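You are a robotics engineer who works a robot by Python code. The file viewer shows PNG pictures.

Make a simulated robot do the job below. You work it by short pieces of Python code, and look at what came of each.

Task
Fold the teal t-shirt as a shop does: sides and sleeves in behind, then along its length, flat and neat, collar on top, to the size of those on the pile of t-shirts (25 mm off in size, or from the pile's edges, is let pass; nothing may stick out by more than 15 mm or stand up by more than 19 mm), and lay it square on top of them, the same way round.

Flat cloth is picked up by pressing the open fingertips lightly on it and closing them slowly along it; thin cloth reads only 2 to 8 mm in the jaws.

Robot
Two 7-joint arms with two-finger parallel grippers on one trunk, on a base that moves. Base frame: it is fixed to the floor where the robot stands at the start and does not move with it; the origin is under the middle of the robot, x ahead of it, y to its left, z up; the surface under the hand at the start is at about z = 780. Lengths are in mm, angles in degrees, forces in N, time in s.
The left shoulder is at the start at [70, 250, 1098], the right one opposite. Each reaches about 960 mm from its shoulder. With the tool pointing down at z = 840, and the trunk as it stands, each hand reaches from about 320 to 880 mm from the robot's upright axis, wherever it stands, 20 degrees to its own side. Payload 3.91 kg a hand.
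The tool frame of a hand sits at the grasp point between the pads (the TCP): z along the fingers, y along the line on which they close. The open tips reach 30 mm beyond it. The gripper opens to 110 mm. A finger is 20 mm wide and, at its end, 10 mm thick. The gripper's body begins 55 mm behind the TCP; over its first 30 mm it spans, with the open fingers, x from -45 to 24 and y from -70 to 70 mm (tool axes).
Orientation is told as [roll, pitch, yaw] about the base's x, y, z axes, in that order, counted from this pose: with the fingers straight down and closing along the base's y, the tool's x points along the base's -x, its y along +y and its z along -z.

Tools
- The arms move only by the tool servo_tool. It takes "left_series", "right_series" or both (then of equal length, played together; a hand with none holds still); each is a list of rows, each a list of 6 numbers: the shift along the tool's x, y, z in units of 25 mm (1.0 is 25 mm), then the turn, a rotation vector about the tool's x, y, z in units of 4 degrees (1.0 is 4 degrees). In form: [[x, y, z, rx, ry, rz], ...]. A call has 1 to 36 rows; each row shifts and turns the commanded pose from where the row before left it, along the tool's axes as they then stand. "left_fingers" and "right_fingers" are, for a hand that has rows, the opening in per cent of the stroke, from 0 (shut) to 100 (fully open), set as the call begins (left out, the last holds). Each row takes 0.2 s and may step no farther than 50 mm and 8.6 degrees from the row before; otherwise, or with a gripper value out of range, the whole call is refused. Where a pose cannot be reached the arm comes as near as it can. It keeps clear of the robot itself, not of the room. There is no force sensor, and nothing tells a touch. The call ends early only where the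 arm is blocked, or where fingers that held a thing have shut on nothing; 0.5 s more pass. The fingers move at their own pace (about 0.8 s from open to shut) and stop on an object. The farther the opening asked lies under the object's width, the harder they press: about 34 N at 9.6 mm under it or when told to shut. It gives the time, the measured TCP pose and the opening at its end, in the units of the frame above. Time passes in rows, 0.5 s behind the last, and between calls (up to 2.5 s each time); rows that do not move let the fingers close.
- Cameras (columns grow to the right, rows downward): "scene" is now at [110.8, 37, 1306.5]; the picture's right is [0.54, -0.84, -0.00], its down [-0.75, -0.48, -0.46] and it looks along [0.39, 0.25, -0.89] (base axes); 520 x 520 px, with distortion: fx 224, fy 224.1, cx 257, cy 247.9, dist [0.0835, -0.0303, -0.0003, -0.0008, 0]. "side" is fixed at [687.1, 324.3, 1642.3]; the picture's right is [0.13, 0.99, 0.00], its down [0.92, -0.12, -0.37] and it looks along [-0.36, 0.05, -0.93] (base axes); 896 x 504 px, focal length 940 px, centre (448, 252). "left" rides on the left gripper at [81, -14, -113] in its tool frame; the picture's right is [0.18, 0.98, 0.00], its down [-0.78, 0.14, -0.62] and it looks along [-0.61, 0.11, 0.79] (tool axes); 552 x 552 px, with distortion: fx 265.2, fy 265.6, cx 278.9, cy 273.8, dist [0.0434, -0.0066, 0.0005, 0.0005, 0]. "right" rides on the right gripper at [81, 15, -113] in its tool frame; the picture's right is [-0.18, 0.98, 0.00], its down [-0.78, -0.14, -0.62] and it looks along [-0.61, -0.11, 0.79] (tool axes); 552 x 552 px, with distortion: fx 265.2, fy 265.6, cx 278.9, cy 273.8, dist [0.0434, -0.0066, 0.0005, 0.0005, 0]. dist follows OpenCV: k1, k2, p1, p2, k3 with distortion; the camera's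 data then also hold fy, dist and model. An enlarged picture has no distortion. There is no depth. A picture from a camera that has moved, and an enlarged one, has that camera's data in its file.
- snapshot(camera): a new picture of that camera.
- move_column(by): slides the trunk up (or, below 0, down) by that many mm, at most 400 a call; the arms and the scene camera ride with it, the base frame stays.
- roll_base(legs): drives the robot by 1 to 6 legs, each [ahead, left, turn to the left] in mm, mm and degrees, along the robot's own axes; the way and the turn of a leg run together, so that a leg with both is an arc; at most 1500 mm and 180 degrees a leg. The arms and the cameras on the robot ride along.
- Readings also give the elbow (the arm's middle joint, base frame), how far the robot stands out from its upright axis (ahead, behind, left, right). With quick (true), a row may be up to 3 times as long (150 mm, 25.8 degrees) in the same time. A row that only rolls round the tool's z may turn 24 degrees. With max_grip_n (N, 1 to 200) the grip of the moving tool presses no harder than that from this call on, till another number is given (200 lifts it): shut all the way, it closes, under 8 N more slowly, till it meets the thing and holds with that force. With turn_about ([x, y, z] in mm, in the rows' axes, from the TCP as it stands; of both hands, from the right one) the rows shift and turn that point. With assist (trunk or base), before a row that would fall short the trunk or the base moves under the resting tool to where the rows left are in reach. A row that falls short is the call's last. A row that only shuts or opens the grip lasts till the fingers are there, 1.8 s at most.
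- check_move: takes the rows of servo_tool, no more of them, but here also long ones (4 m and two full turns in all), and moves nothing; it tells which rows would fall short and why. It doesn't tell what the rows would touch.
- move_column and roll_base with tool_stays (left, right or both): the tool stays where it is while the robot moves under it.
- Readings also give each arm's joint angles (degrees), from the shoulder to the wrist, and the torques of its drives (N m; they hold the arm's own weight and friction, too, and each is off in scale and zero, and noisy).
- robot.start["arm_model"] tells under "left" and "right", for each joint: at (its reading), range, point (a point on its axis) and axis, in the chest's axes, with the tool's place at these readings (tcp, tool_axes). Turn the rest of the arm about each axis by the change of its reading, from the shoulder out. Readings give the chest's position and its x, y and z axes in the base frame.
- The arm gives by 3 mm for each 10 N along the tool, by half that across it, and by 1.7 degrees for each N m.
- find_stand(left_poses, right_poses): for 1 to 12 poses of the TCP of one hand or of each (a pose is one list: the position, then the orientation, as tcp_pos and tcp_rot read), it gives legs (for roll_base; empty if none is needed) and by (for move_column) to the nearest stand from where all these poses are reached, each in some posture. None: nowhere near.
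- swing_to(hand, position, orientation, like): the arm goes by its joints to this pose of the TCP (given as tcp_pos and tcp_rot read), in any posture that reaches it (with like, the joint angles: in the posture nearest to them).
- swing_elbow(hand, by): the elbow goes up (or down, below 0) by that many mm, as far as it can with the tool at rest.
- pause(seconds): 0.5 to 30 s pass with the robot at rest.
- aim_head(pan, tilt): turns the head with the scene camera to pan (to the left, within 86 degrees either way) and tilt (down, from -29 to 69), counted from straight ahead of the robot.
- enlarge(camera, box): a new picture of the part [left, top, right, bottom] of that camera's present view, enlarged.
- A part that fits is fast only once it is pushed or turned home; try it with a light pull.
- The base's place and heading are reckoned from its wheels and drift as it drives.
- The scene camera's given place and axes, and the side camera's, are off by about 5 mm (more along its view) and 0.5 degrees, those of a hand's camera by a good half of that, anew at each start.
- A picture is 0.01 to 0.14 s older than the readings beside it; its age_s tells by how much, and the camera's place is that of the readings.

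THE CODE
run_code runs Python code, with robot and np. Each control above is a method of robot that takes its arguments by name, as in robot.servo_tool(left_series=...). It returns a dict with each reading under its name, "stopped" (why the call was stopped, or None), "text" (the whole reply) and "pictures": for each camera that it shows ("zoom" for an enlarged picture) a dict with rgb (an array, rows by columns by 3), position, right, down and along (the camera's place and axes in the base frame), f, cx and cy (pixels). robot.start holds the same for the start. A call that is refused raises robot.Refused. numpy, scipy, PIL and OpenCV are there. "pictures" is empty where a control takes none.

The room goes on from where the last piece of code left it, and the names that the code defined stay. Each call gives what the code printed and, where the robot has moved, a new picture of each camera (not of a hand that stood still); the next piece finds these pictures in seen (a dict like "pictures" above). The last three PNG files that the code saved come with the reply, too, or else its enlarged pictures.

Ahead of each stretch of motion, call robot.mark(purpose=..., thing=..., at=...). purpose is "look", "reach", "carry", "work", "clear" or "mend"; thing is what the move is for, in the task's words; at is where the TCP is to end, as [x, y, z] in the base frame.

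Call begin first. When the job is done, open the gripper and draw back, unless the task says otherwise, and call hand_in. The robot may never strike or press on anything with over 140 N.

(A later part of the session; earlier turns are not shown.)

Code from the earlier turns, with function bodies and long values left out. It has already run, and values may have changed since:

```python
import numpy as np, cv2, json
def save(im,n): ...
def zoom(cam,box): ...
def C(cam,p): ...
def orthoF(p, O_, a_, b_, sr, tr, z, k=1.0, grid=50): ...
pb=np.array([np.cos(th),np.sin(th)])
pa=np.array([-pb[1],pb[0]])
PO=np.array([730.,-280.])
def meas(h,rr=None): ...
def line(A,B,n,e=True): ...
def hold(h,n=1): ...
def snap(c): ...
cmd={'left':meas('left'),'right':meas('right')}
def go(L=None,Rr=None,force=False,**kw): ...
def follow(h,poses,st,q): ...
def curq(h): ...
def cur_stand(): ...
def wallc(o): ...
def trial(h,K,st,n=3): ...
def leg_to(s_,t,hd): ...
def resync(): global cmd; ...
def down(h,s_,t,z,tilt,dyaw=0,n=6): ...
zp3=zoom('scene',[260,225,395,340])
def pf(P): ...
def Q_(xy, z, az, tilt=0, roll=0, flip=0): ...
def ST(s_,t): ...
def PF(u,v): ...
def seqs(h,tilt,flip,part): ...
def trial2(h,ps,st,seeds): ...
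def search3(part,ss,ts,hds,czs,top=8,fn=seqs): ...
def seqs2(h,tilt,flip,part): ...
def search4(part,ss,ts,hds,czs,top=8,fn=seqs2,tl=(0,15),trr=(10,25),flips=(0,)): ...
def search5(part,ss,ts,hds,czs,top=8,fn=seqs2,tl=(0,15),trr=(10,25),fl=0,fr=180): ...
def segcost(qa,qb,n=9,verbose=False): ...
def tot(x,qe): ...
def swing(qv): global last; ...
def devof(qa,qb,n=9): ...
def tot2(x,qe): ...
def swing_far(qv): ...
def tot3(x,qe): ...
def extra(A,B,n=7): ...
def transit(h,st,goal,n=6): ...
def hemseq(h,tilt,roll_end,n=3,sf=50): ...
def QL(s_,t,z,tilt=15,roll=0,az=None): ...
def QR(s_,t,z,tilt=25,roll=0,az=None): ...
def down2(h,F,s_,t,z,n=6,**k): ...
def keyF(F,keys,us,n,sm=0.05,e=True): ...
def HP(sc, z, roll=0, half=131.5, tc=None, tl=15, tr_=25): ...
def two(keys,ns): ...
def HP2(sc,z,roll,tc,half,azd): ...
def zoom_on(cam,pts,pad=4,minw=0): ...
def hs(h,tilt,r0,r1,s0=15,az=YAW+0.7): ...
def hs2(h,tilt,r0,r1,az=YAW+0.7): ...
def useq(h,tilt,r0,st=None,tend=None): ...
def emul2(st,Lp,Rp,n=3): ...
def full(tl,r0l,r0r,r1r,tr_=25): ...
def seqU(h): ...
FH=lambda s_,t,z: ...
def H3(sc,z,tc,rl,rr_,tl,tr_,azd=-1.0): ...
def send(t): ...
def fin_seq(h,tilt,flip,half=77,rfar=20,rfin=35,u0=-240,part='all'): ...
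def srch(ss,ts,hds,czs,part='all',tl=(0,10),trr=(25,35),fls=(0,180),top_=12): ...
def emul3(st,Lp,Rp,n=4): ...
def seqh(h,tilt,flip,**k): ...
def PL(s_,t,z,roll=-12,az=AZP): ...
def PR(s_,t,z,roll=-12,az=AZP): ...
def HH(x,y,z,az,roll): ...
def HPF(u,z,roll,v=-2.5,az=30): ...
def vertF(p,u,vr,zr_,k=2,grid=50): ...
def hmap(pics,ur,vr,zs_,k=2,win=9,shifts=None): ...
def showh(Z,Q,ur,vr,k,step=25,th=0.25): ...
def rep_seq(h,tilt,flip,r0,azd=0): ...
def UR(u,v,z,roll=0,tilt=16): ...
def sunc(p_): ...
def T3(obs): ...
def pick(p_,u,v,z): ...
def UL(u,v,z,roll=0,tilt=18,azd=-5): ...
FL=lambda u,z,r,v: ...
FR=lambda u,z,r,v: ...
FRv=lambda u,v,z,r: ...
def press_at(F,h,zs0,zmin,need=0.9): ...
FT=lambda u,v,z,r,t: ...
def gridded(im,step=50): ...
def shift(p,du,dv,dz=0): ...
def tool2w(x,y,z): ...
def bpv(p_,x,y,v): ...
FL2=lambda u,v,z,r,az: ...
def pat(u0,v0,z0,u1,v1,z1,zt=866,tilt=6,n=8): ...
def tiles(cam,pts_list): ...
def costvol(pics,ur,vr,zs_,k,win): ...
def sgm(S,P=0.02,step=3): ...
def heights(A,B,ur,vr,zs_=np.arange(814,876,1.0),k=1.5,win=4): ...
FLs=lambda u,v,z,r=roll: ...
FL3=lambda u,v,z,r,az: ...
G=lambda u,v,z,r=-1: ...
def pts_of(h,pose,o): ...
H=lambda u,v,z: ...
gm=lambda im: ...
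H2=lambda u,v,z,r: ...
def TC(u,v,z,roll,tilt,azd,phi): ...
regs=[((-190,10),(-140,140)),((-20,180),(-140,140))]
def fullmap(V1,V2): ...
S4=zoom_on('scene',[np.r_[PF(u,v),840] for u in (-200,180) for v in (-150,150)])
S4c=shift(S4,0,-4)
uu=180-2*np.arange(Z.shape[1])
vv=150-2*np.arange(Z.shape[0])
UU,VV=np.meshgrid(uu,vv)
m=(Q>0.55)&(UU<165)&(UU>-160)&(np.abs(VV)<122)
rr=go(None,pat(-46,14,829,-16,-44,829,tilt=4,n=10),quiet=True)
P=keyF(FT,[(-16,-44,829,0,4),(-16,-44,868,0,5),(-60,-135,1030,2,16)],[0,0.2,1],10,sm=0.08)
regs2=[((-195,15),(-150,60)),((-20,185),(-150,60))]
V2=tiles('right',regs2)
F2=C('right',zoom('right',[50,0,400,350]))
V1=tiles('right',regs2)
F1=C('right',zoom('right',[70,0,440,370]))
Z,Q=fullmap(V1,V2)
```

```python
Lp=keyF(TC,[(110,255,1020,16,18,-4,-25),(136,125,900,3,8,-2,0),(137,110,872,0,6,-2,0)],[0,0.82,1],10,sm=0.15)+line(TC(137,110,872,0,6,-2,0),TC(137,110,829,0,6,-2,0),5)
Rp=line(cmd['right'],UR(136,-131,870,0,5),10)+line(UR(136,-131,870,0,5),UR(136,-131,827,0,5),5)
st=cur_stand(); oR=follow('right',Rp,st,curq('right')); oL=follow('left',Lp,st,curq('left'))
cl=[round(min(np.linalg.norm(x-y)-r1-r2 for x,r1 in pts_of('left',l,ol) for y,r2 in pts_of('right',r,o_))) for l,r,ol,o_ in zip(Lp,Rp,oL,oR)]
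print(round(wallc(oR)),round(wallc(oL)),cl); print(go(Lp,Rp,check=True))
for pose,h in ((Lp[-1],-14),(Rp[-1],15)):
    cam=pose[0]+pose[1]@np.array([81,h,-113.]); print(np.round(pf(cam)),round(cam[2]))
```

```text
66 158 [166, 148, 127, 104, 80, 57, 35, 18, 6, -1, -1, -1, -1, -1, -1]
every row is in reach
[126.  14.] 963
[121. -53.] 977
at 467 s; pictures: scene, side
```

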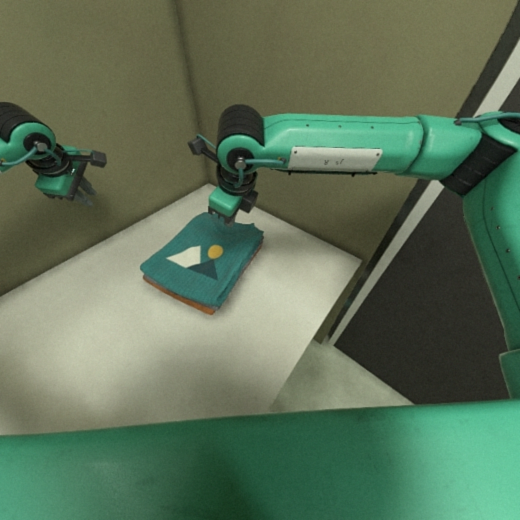

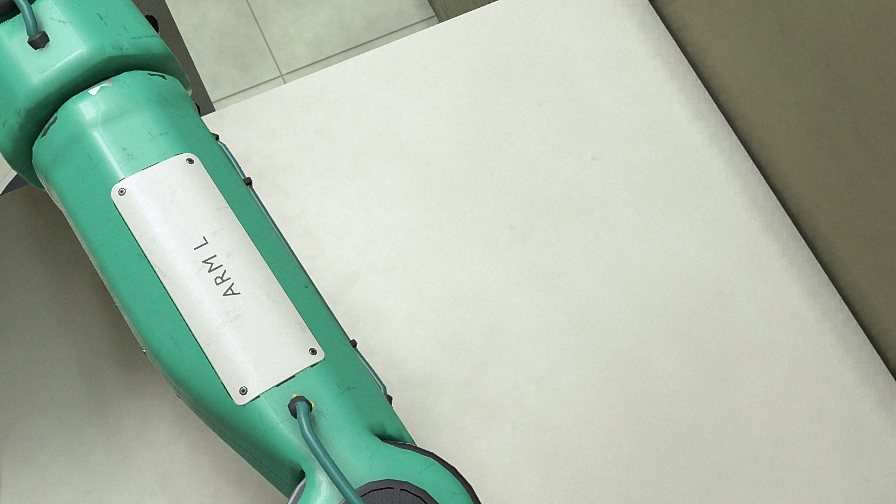

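```python
Lp=keyF(TC,[(110,255,1020,16,18,-4,-25),(136,125,900,3,8,-2,-15),(137,110,872,0,6,-2,-15)],[0,0.82,1],10,sm=0.15)+line(TC(137,110,872,0,6,-2,-15),TC(137,110,829,0,6,-2,-15),5)
Rp=line(cmd['right'],UR(-68,-113,870,0,5),10)+line(UR(-68,-113,870,0,5),UR(-68,-113,829,0,5),5)
def clear_ok(Lp,Rp):
    st=cur_stand(); oR=follow('right',Rp,st,curq('right')); oL=follow('left',Lp,st,curq('left'))
    cl=[round(min(np.linalg.norm(x-y)-r1-r2 for x,r1 in pts_of('left',l,ol) for y,r2 in pts_of('right',r,o_))) for l,r,ol,o_ in zip(Lp,Rp,oL,oR)]
    print('wall',round(wallc(oR)),round(wallc(oL)),'arms',min(cl)); return min(cl)>25 and wallc(oR)>30 and wallc(oL)>30
assert clear_ok(Lp,Rp)
robot.mark(purpose='work',thing='teal t-shirt (pat the folds flat)',at=[float(x) for x in UR(136,-130,827,0,5)[0]])
rr=go(Lp,Rp,lf=0,quiet=True); print('err',meas('left',rr)[0]-cmd['left'][0],meas('right',rr)[0]-cmd['right'][0])
Rp=pat(-68,-113,829,-2,-128,828,tilt=5,n=11)
Lp=keyF(TC,[(137,110,829,0,6,-2,-15),(137,110,872,0,6,-2,-15),(215,240,1020,16,16,-4,-15)],[0,0.2,1],11,sm=0.08)
assert clear_ok(Lp,Rp)
rr=go(Lp,Rp,quiet=True); print('err',meas('right',rr)[0]-cmd['right'][0])
Rp=keyF(FT,[(-2,-128,828,0,5),(-2,-128,866,0,5),(67,-129,876,0,5),(136,-130,866,0,5),(136,-130,827,0,5)],[0,0.22,0.48,0.74,1],13,sm=0.04)
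Lp=hold('left',13); assert clear_ok(Lp,Rp)
rr=go(Lp,Rp,lf=100,quiet=True); print('err',meas('right',rr)[0]-cmd['right'][0])
P=keyF(FT,[(136,-130,827,0,5),(136,-130,868,0,6),(125,-95,1040,14,16)],[0,0.2,1],10,sm=0.08)
assert clear_ok(hold('left',10),P)
robot.mark(purpose='clear',thing='teal t-shirt',at=[float(x) for x in P[-1][0]])
rr=go(None,P)
regs3=[((-195,15),(-150,140)),((-20,185),(-150,140))]
V2=tiles('right',regs3); F2=C('right',snap('right'))
save(orthoF(F2,PO,pa,pb,(-220,200),(-170,170),838,2.4,20),'a.png')
```

```text
wall 64 158 arms 114
err [-0.1  0.3  1.1] [-0.2 -0.5  2.4]
wall 76 181 arms 126
err [-0.   0.3  1.8]
wall 77 182 arms 174
err [ 0.5 -0.7  1.9]
wall 101 182 arms 125
t 478.1 stopped None chest [115.8, -67.5, 1161.2] base [112.5, -67.3, -30.4]
left tcp [ 819.7   30.  1047.5] [-19.9, -10.6, 44.9] w 109.8 edge s,t,z [ 32.4 203.4] 1017.9 err [ 0.3  0.3 -0.2]
    q [85.0, 75.4, -74.2, 113.4, -104.0, 85.8, -69.5] tq [12.91, 4.54, 8.61, -1.23, -0.37, -0.57, -0.11] elb [592.9, 383.9, 1156.9]
right tcp [ 583.1 -213.3 1073.2] [14.3, 15.6, -146.1] w 0.0 edge s,t,z [-126.7  -94.7] 1042.5 err [ 0.5 -1.3  2.5]
    q [101.5, 7.5, -86.9, 107.5, -98.7, 87.1, 38.6] tq [25.64, 1.5, 4.68, -3.96, -0.4, 0.14, -0.12] elb [367.1, -542.8, 1242.0]
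at 478 s; pictures: scene, right, left, side, a.png
```

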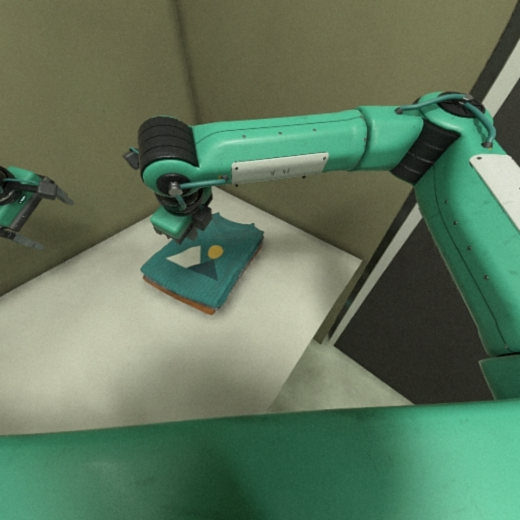

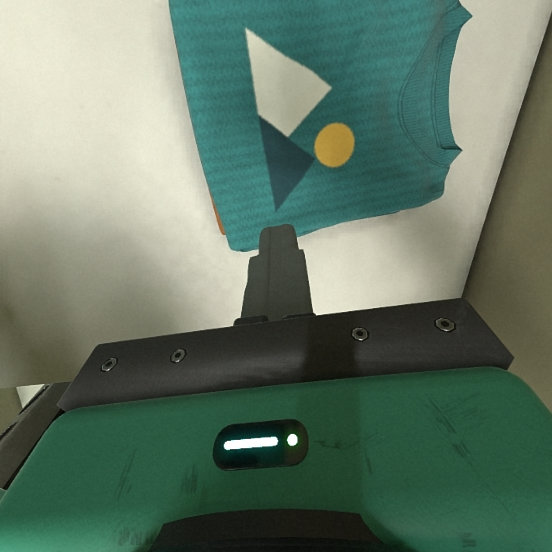

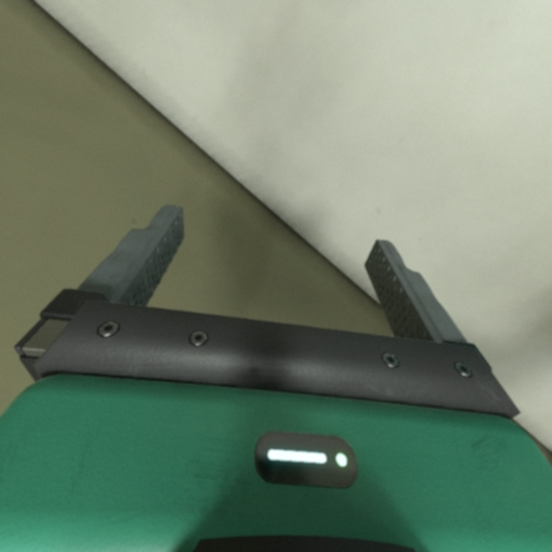

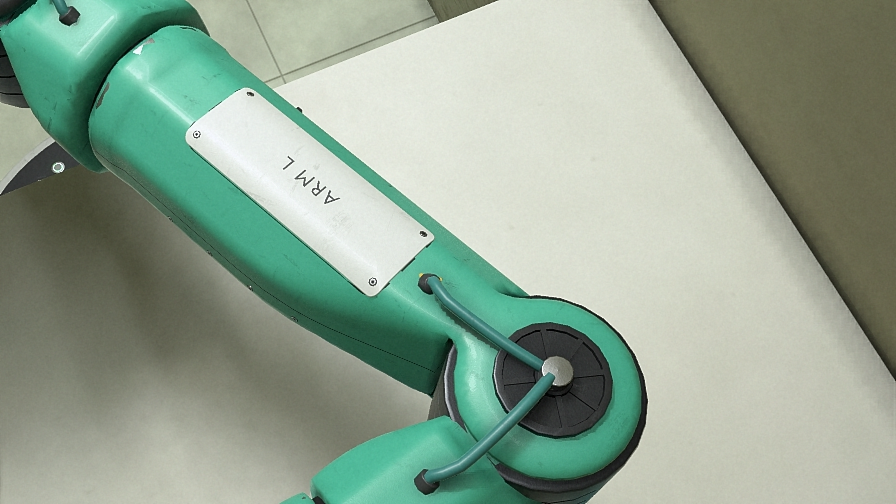

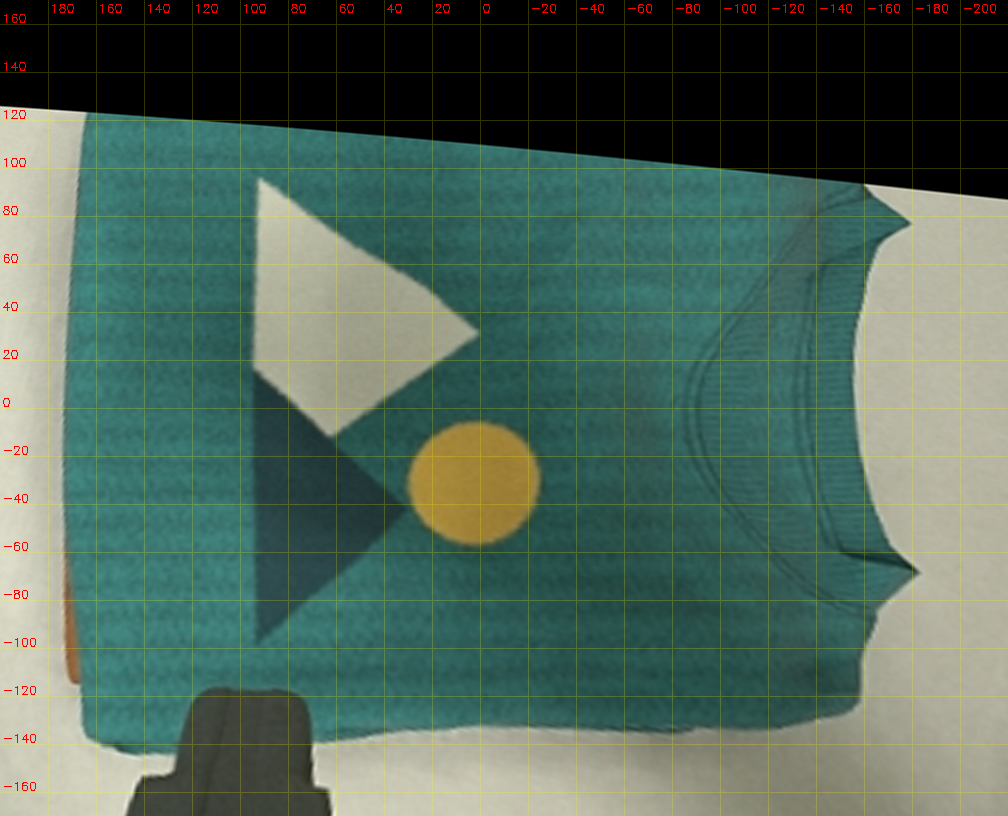

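```python
P=line(cmd['right'],UR(235,-100,1050,22,16),7)
assert clear_ok(hold('left',7),P)
robot.mark(purpose='clear',thing='teal t-shirt',at=[float(x) for x in P[-1][0]])
rr=go(None,P,rf=100)
V1=tiles('right',regs3)
Z,Q=fullmap(V1,V2)
m=(Q>0.55)&(UU<165)&(UU>-160)&(VV>-130)&(VV<85)
print('median',np.median(Z[m]),'p90',np.percentile(Z[m],90),'p99',np.percentile(Z[m],99))
save(C('right',zoom('right',[190,0,500,310]))['rgb'],'a.png')
save(zoom_on('scene',[np.r_[PF(u,v),830] for u in (-210,190) for v in (-160,160)])['rgb'],'c.png')
```

```text
wall 122 182 arms 119
t 479.8 stopped None chest [115.9, -66.2, 1161.3] base [112.5, -67.3, -30.4]
left tcp [ 819.7   30.7 1047.4] [-20.0, -10.5, 45.0] w 109.8 edge s,t,z [ 33.  203.6] 1017.9 err [ 0.3  1.  -0.3]
    q [85.0, 75.4, -74.2, 113.4, -104.1, 85.9, -69.5] tq [13.07, 3.74, 8.39, -1.26, -0.38, -0.51, 0.01] elb [594.1, 382.8, 1156.9]
right tcp [ 522.  -115.4 1081.2] [22.9, 14.7, -143.9] w 110.2 edge s,t,z [ -19.4 -123.3] 1051.9 err [0.9 0.2 1.9]
    q [107.2, -6.7, -86.7, 111.7, -99.0, 94.6, 54.9] tq [21.21, 3.79, 4.26, -4.67, -0.4, 0.47, -0.13] elb [404.9, -450.8, 1280.0]
      172  157  142  127  112   97   82   67   52   37   22    7   -7  -22  -37  -52  -67  -82  -97 -112 -127 -142 -157 -172 -187
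 142    .    .    .    .    .    .    .    .    .    .    .    .    .    .    .    .    .    .    .    .    .    .    .    .    .
 127  830  825  829  828  826  824  822  819  816  814    .    .    .    .    .    .    .    .    .    .    .    .    .    .    .
 112  858  858  855  845  843  843  842  841  842  840  834  836  832  827  830  814    .    .    .    .  814    .    .    .    .
  97  875  823  843  840  839  837  838  838  840  840  838  837  839  840  836  826  829  837  828  828  829  819  814  827  823
  82  863  841  842  838  837  836  837  837  837  837  838  840  841  841  844  848  845  844  844  844  840  831  825  830  831
  67    .  842  840  837  836  836  835  839  839  840  842  843  842  841  848  847  845  844  843  841  838  830  822  820  819
  52    .  842  840  837  836  835  835  847  845  845  845  843  840  842  847  847  846  845  843  839  835  824  821  822  820
  37  847  840  839  835  834  834  834    .    .  849  843  840  838  843  847  847  844  842  838  836  830  823  821  820  818
  22  846  839  837  834  833  833  834    .    .  835  833  834  838  844  847  847  841  836  833  832  827  821  820  820  818
   7  845  838  836  833  833  834  839  838  834  833  833  841  841  847  848  846  838  833  832  831  825  821  820  820  818
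  -7  845  838  836  833  833  834  839  839  834  833  834  851  848  849  851  847  841  833  832  830  825  820  820  820  818
 -22  814  839  837  835  834  834  834  839  838  835  834  856  848  847  849  845  842  834  833  832  828  821  820  821  819
 -37  814  839  840  839  838  838  837    .  840  838  838  858  847  845  847  845  842  836  835  834  829  822  821  821  820
 -52  814  842  842  842  839  840  839  843  845  842  844  848  843  846  847  846  843  839  838  835  833    .  822  821  821
 -67  816  843  843  842  839  839  839  842  842  844  844  848  846  847  848  846  844  841  841  838  834  830  830  828  824
 -82  818  843  845  841  839  837  836  836  839  839  839  846  845  847  848  848  846  846  843  840  837  833  831  826  823
 -97  822  844  844  841  839  837  836  838  839  840  839  839  842  843  844  846  846  847  846  843  838  831  828  823  822
-112    .  843  844  842  840    .  841  844  847  848  846  844  844  845  844  844  844  846  847  846  844  831  829  825  820
-127  821  840  845  844    .  825  825  849  848  849  847  844  844  845  844  844  844  848  846  846  841  831  827  826  819
-142  833  834  842  834    .    .    .  855  842  845  844  822  814  872  834  838  840  833  837  832  832  826  824  817  814
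median 840.0 p90 847.0 p99 850.0
at 480 s; pictures: scene, right, side, b.png, a.png, c.png
```

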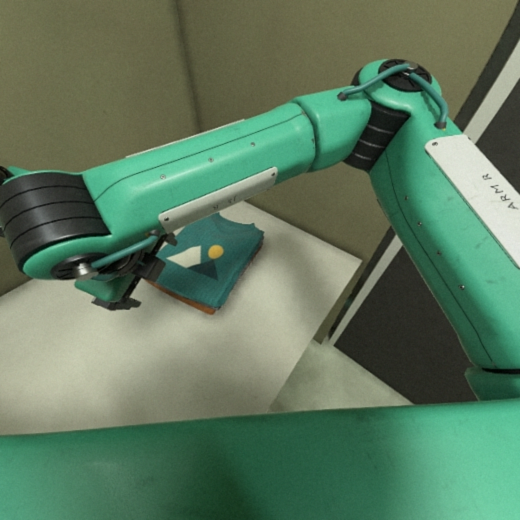

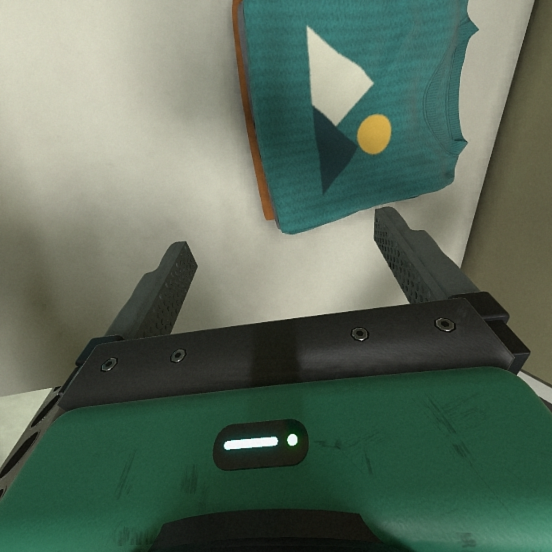

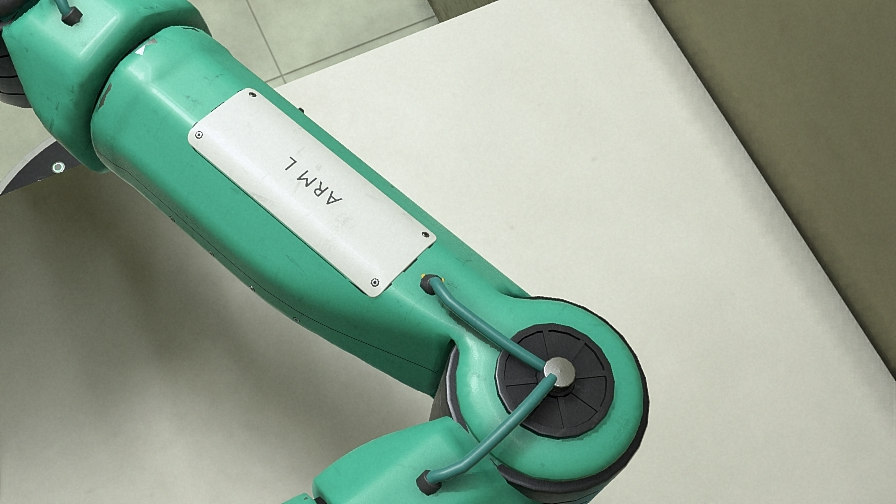

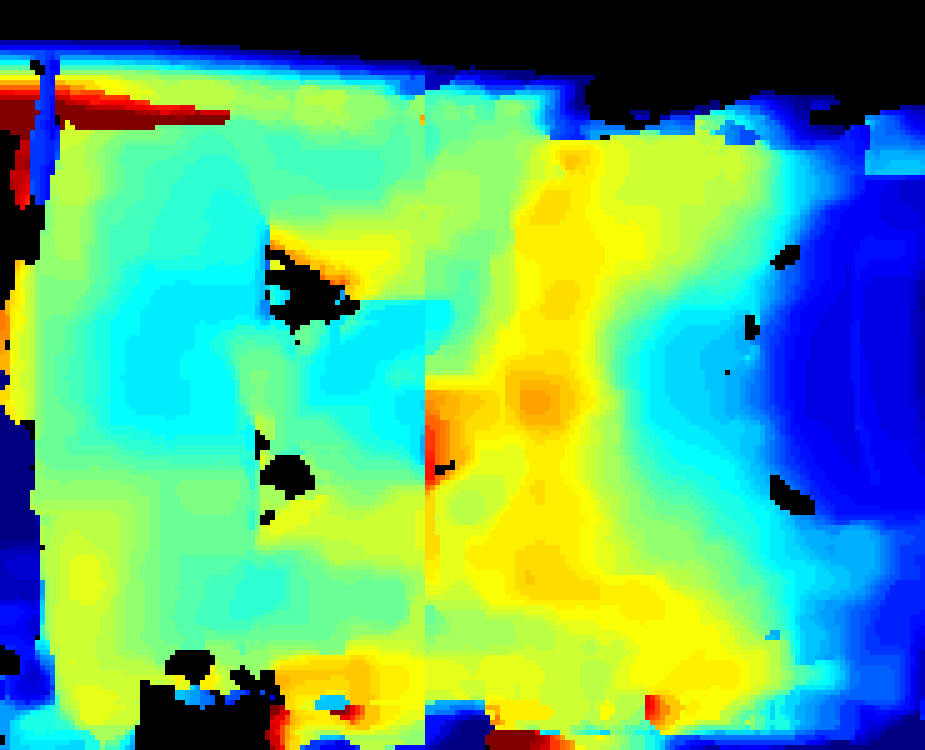

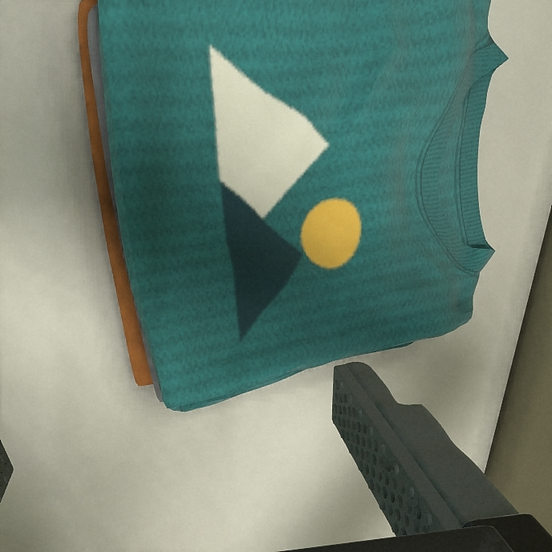

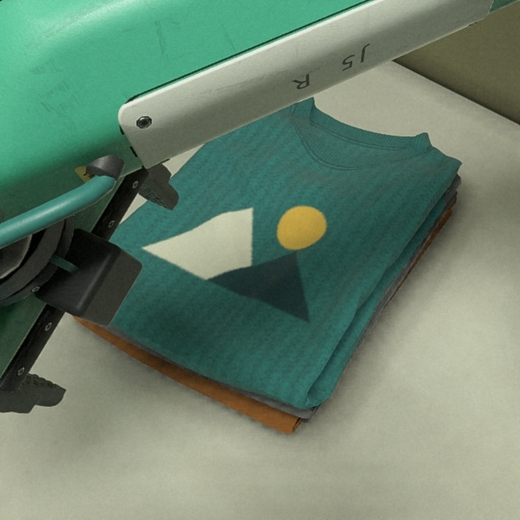

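```python
A1=C('right',zoom('right',[190,0,500,310]))
robot.pause(seconds=2)
A2=C('right',zoom('right',[190,0,500,310]))
g=lambda p:cv2.GaussianBlur(cv2.cvtColor(p['rgb'],cv2.COLOR_RGB2GRAY).astype(np.float32),(0,0),2)
print('shift px',cv2.phaseCorrelate(g(A1)[:350,60:500].copy(),g(A2)[:350,60:500].copy()))
Sn=zoom_on('scene',[np.r_[PF(u,v),800] for u in (60,200) for v in (-170,-40)])
i1=orthoF(zp3,PO,pa,pb,(40,210),(-180,-40),792,3.2,20); i2=orthoF(Sn,PO,pa,pb,(40,210),(-180,-40),792,3.2,20)
save(np.hstack([i1,i2]),'a.png')
```

```text
shift px ((0.2795360645057201, -0.056724430652451474), 0.9030415839677975)
at 482 s; pictures: scene, side, a.png
```

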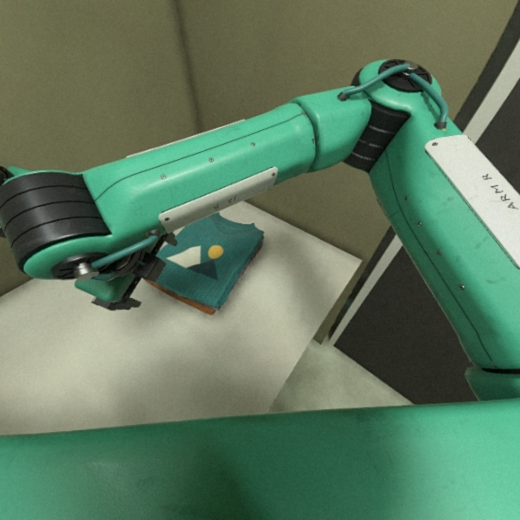

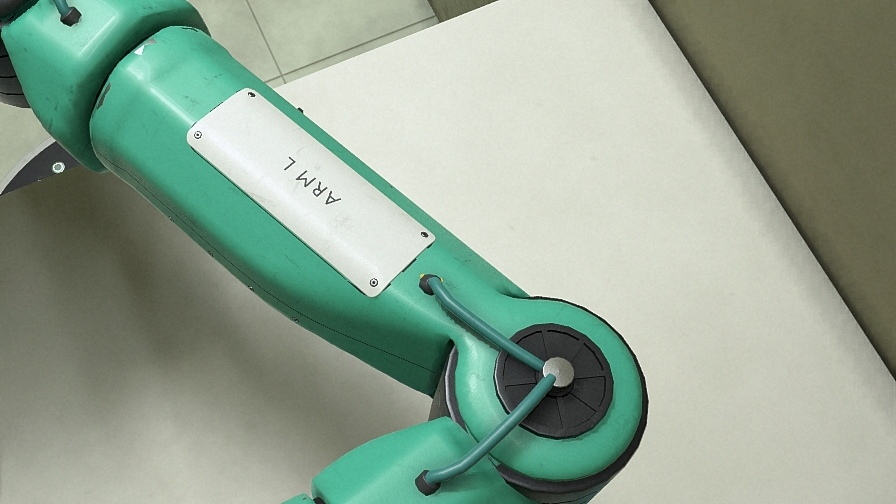

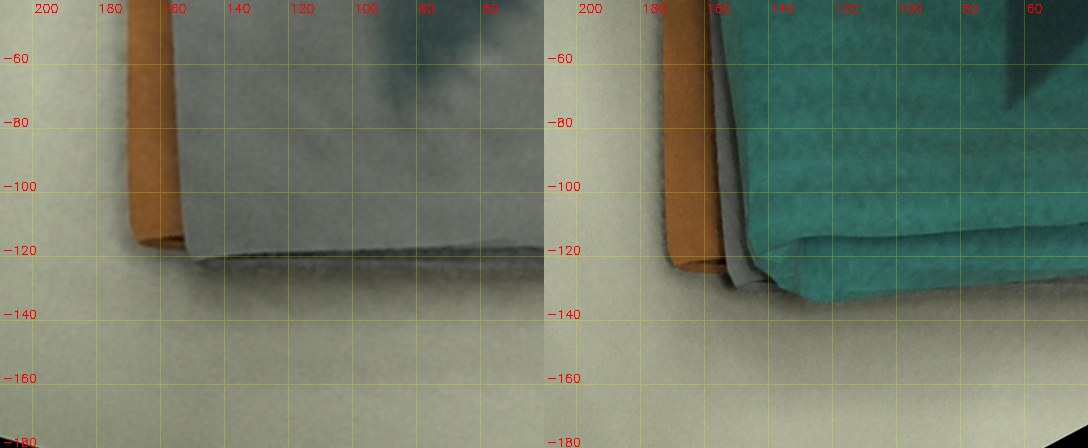

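Request:
hand_in()

```text
Handed in.
```

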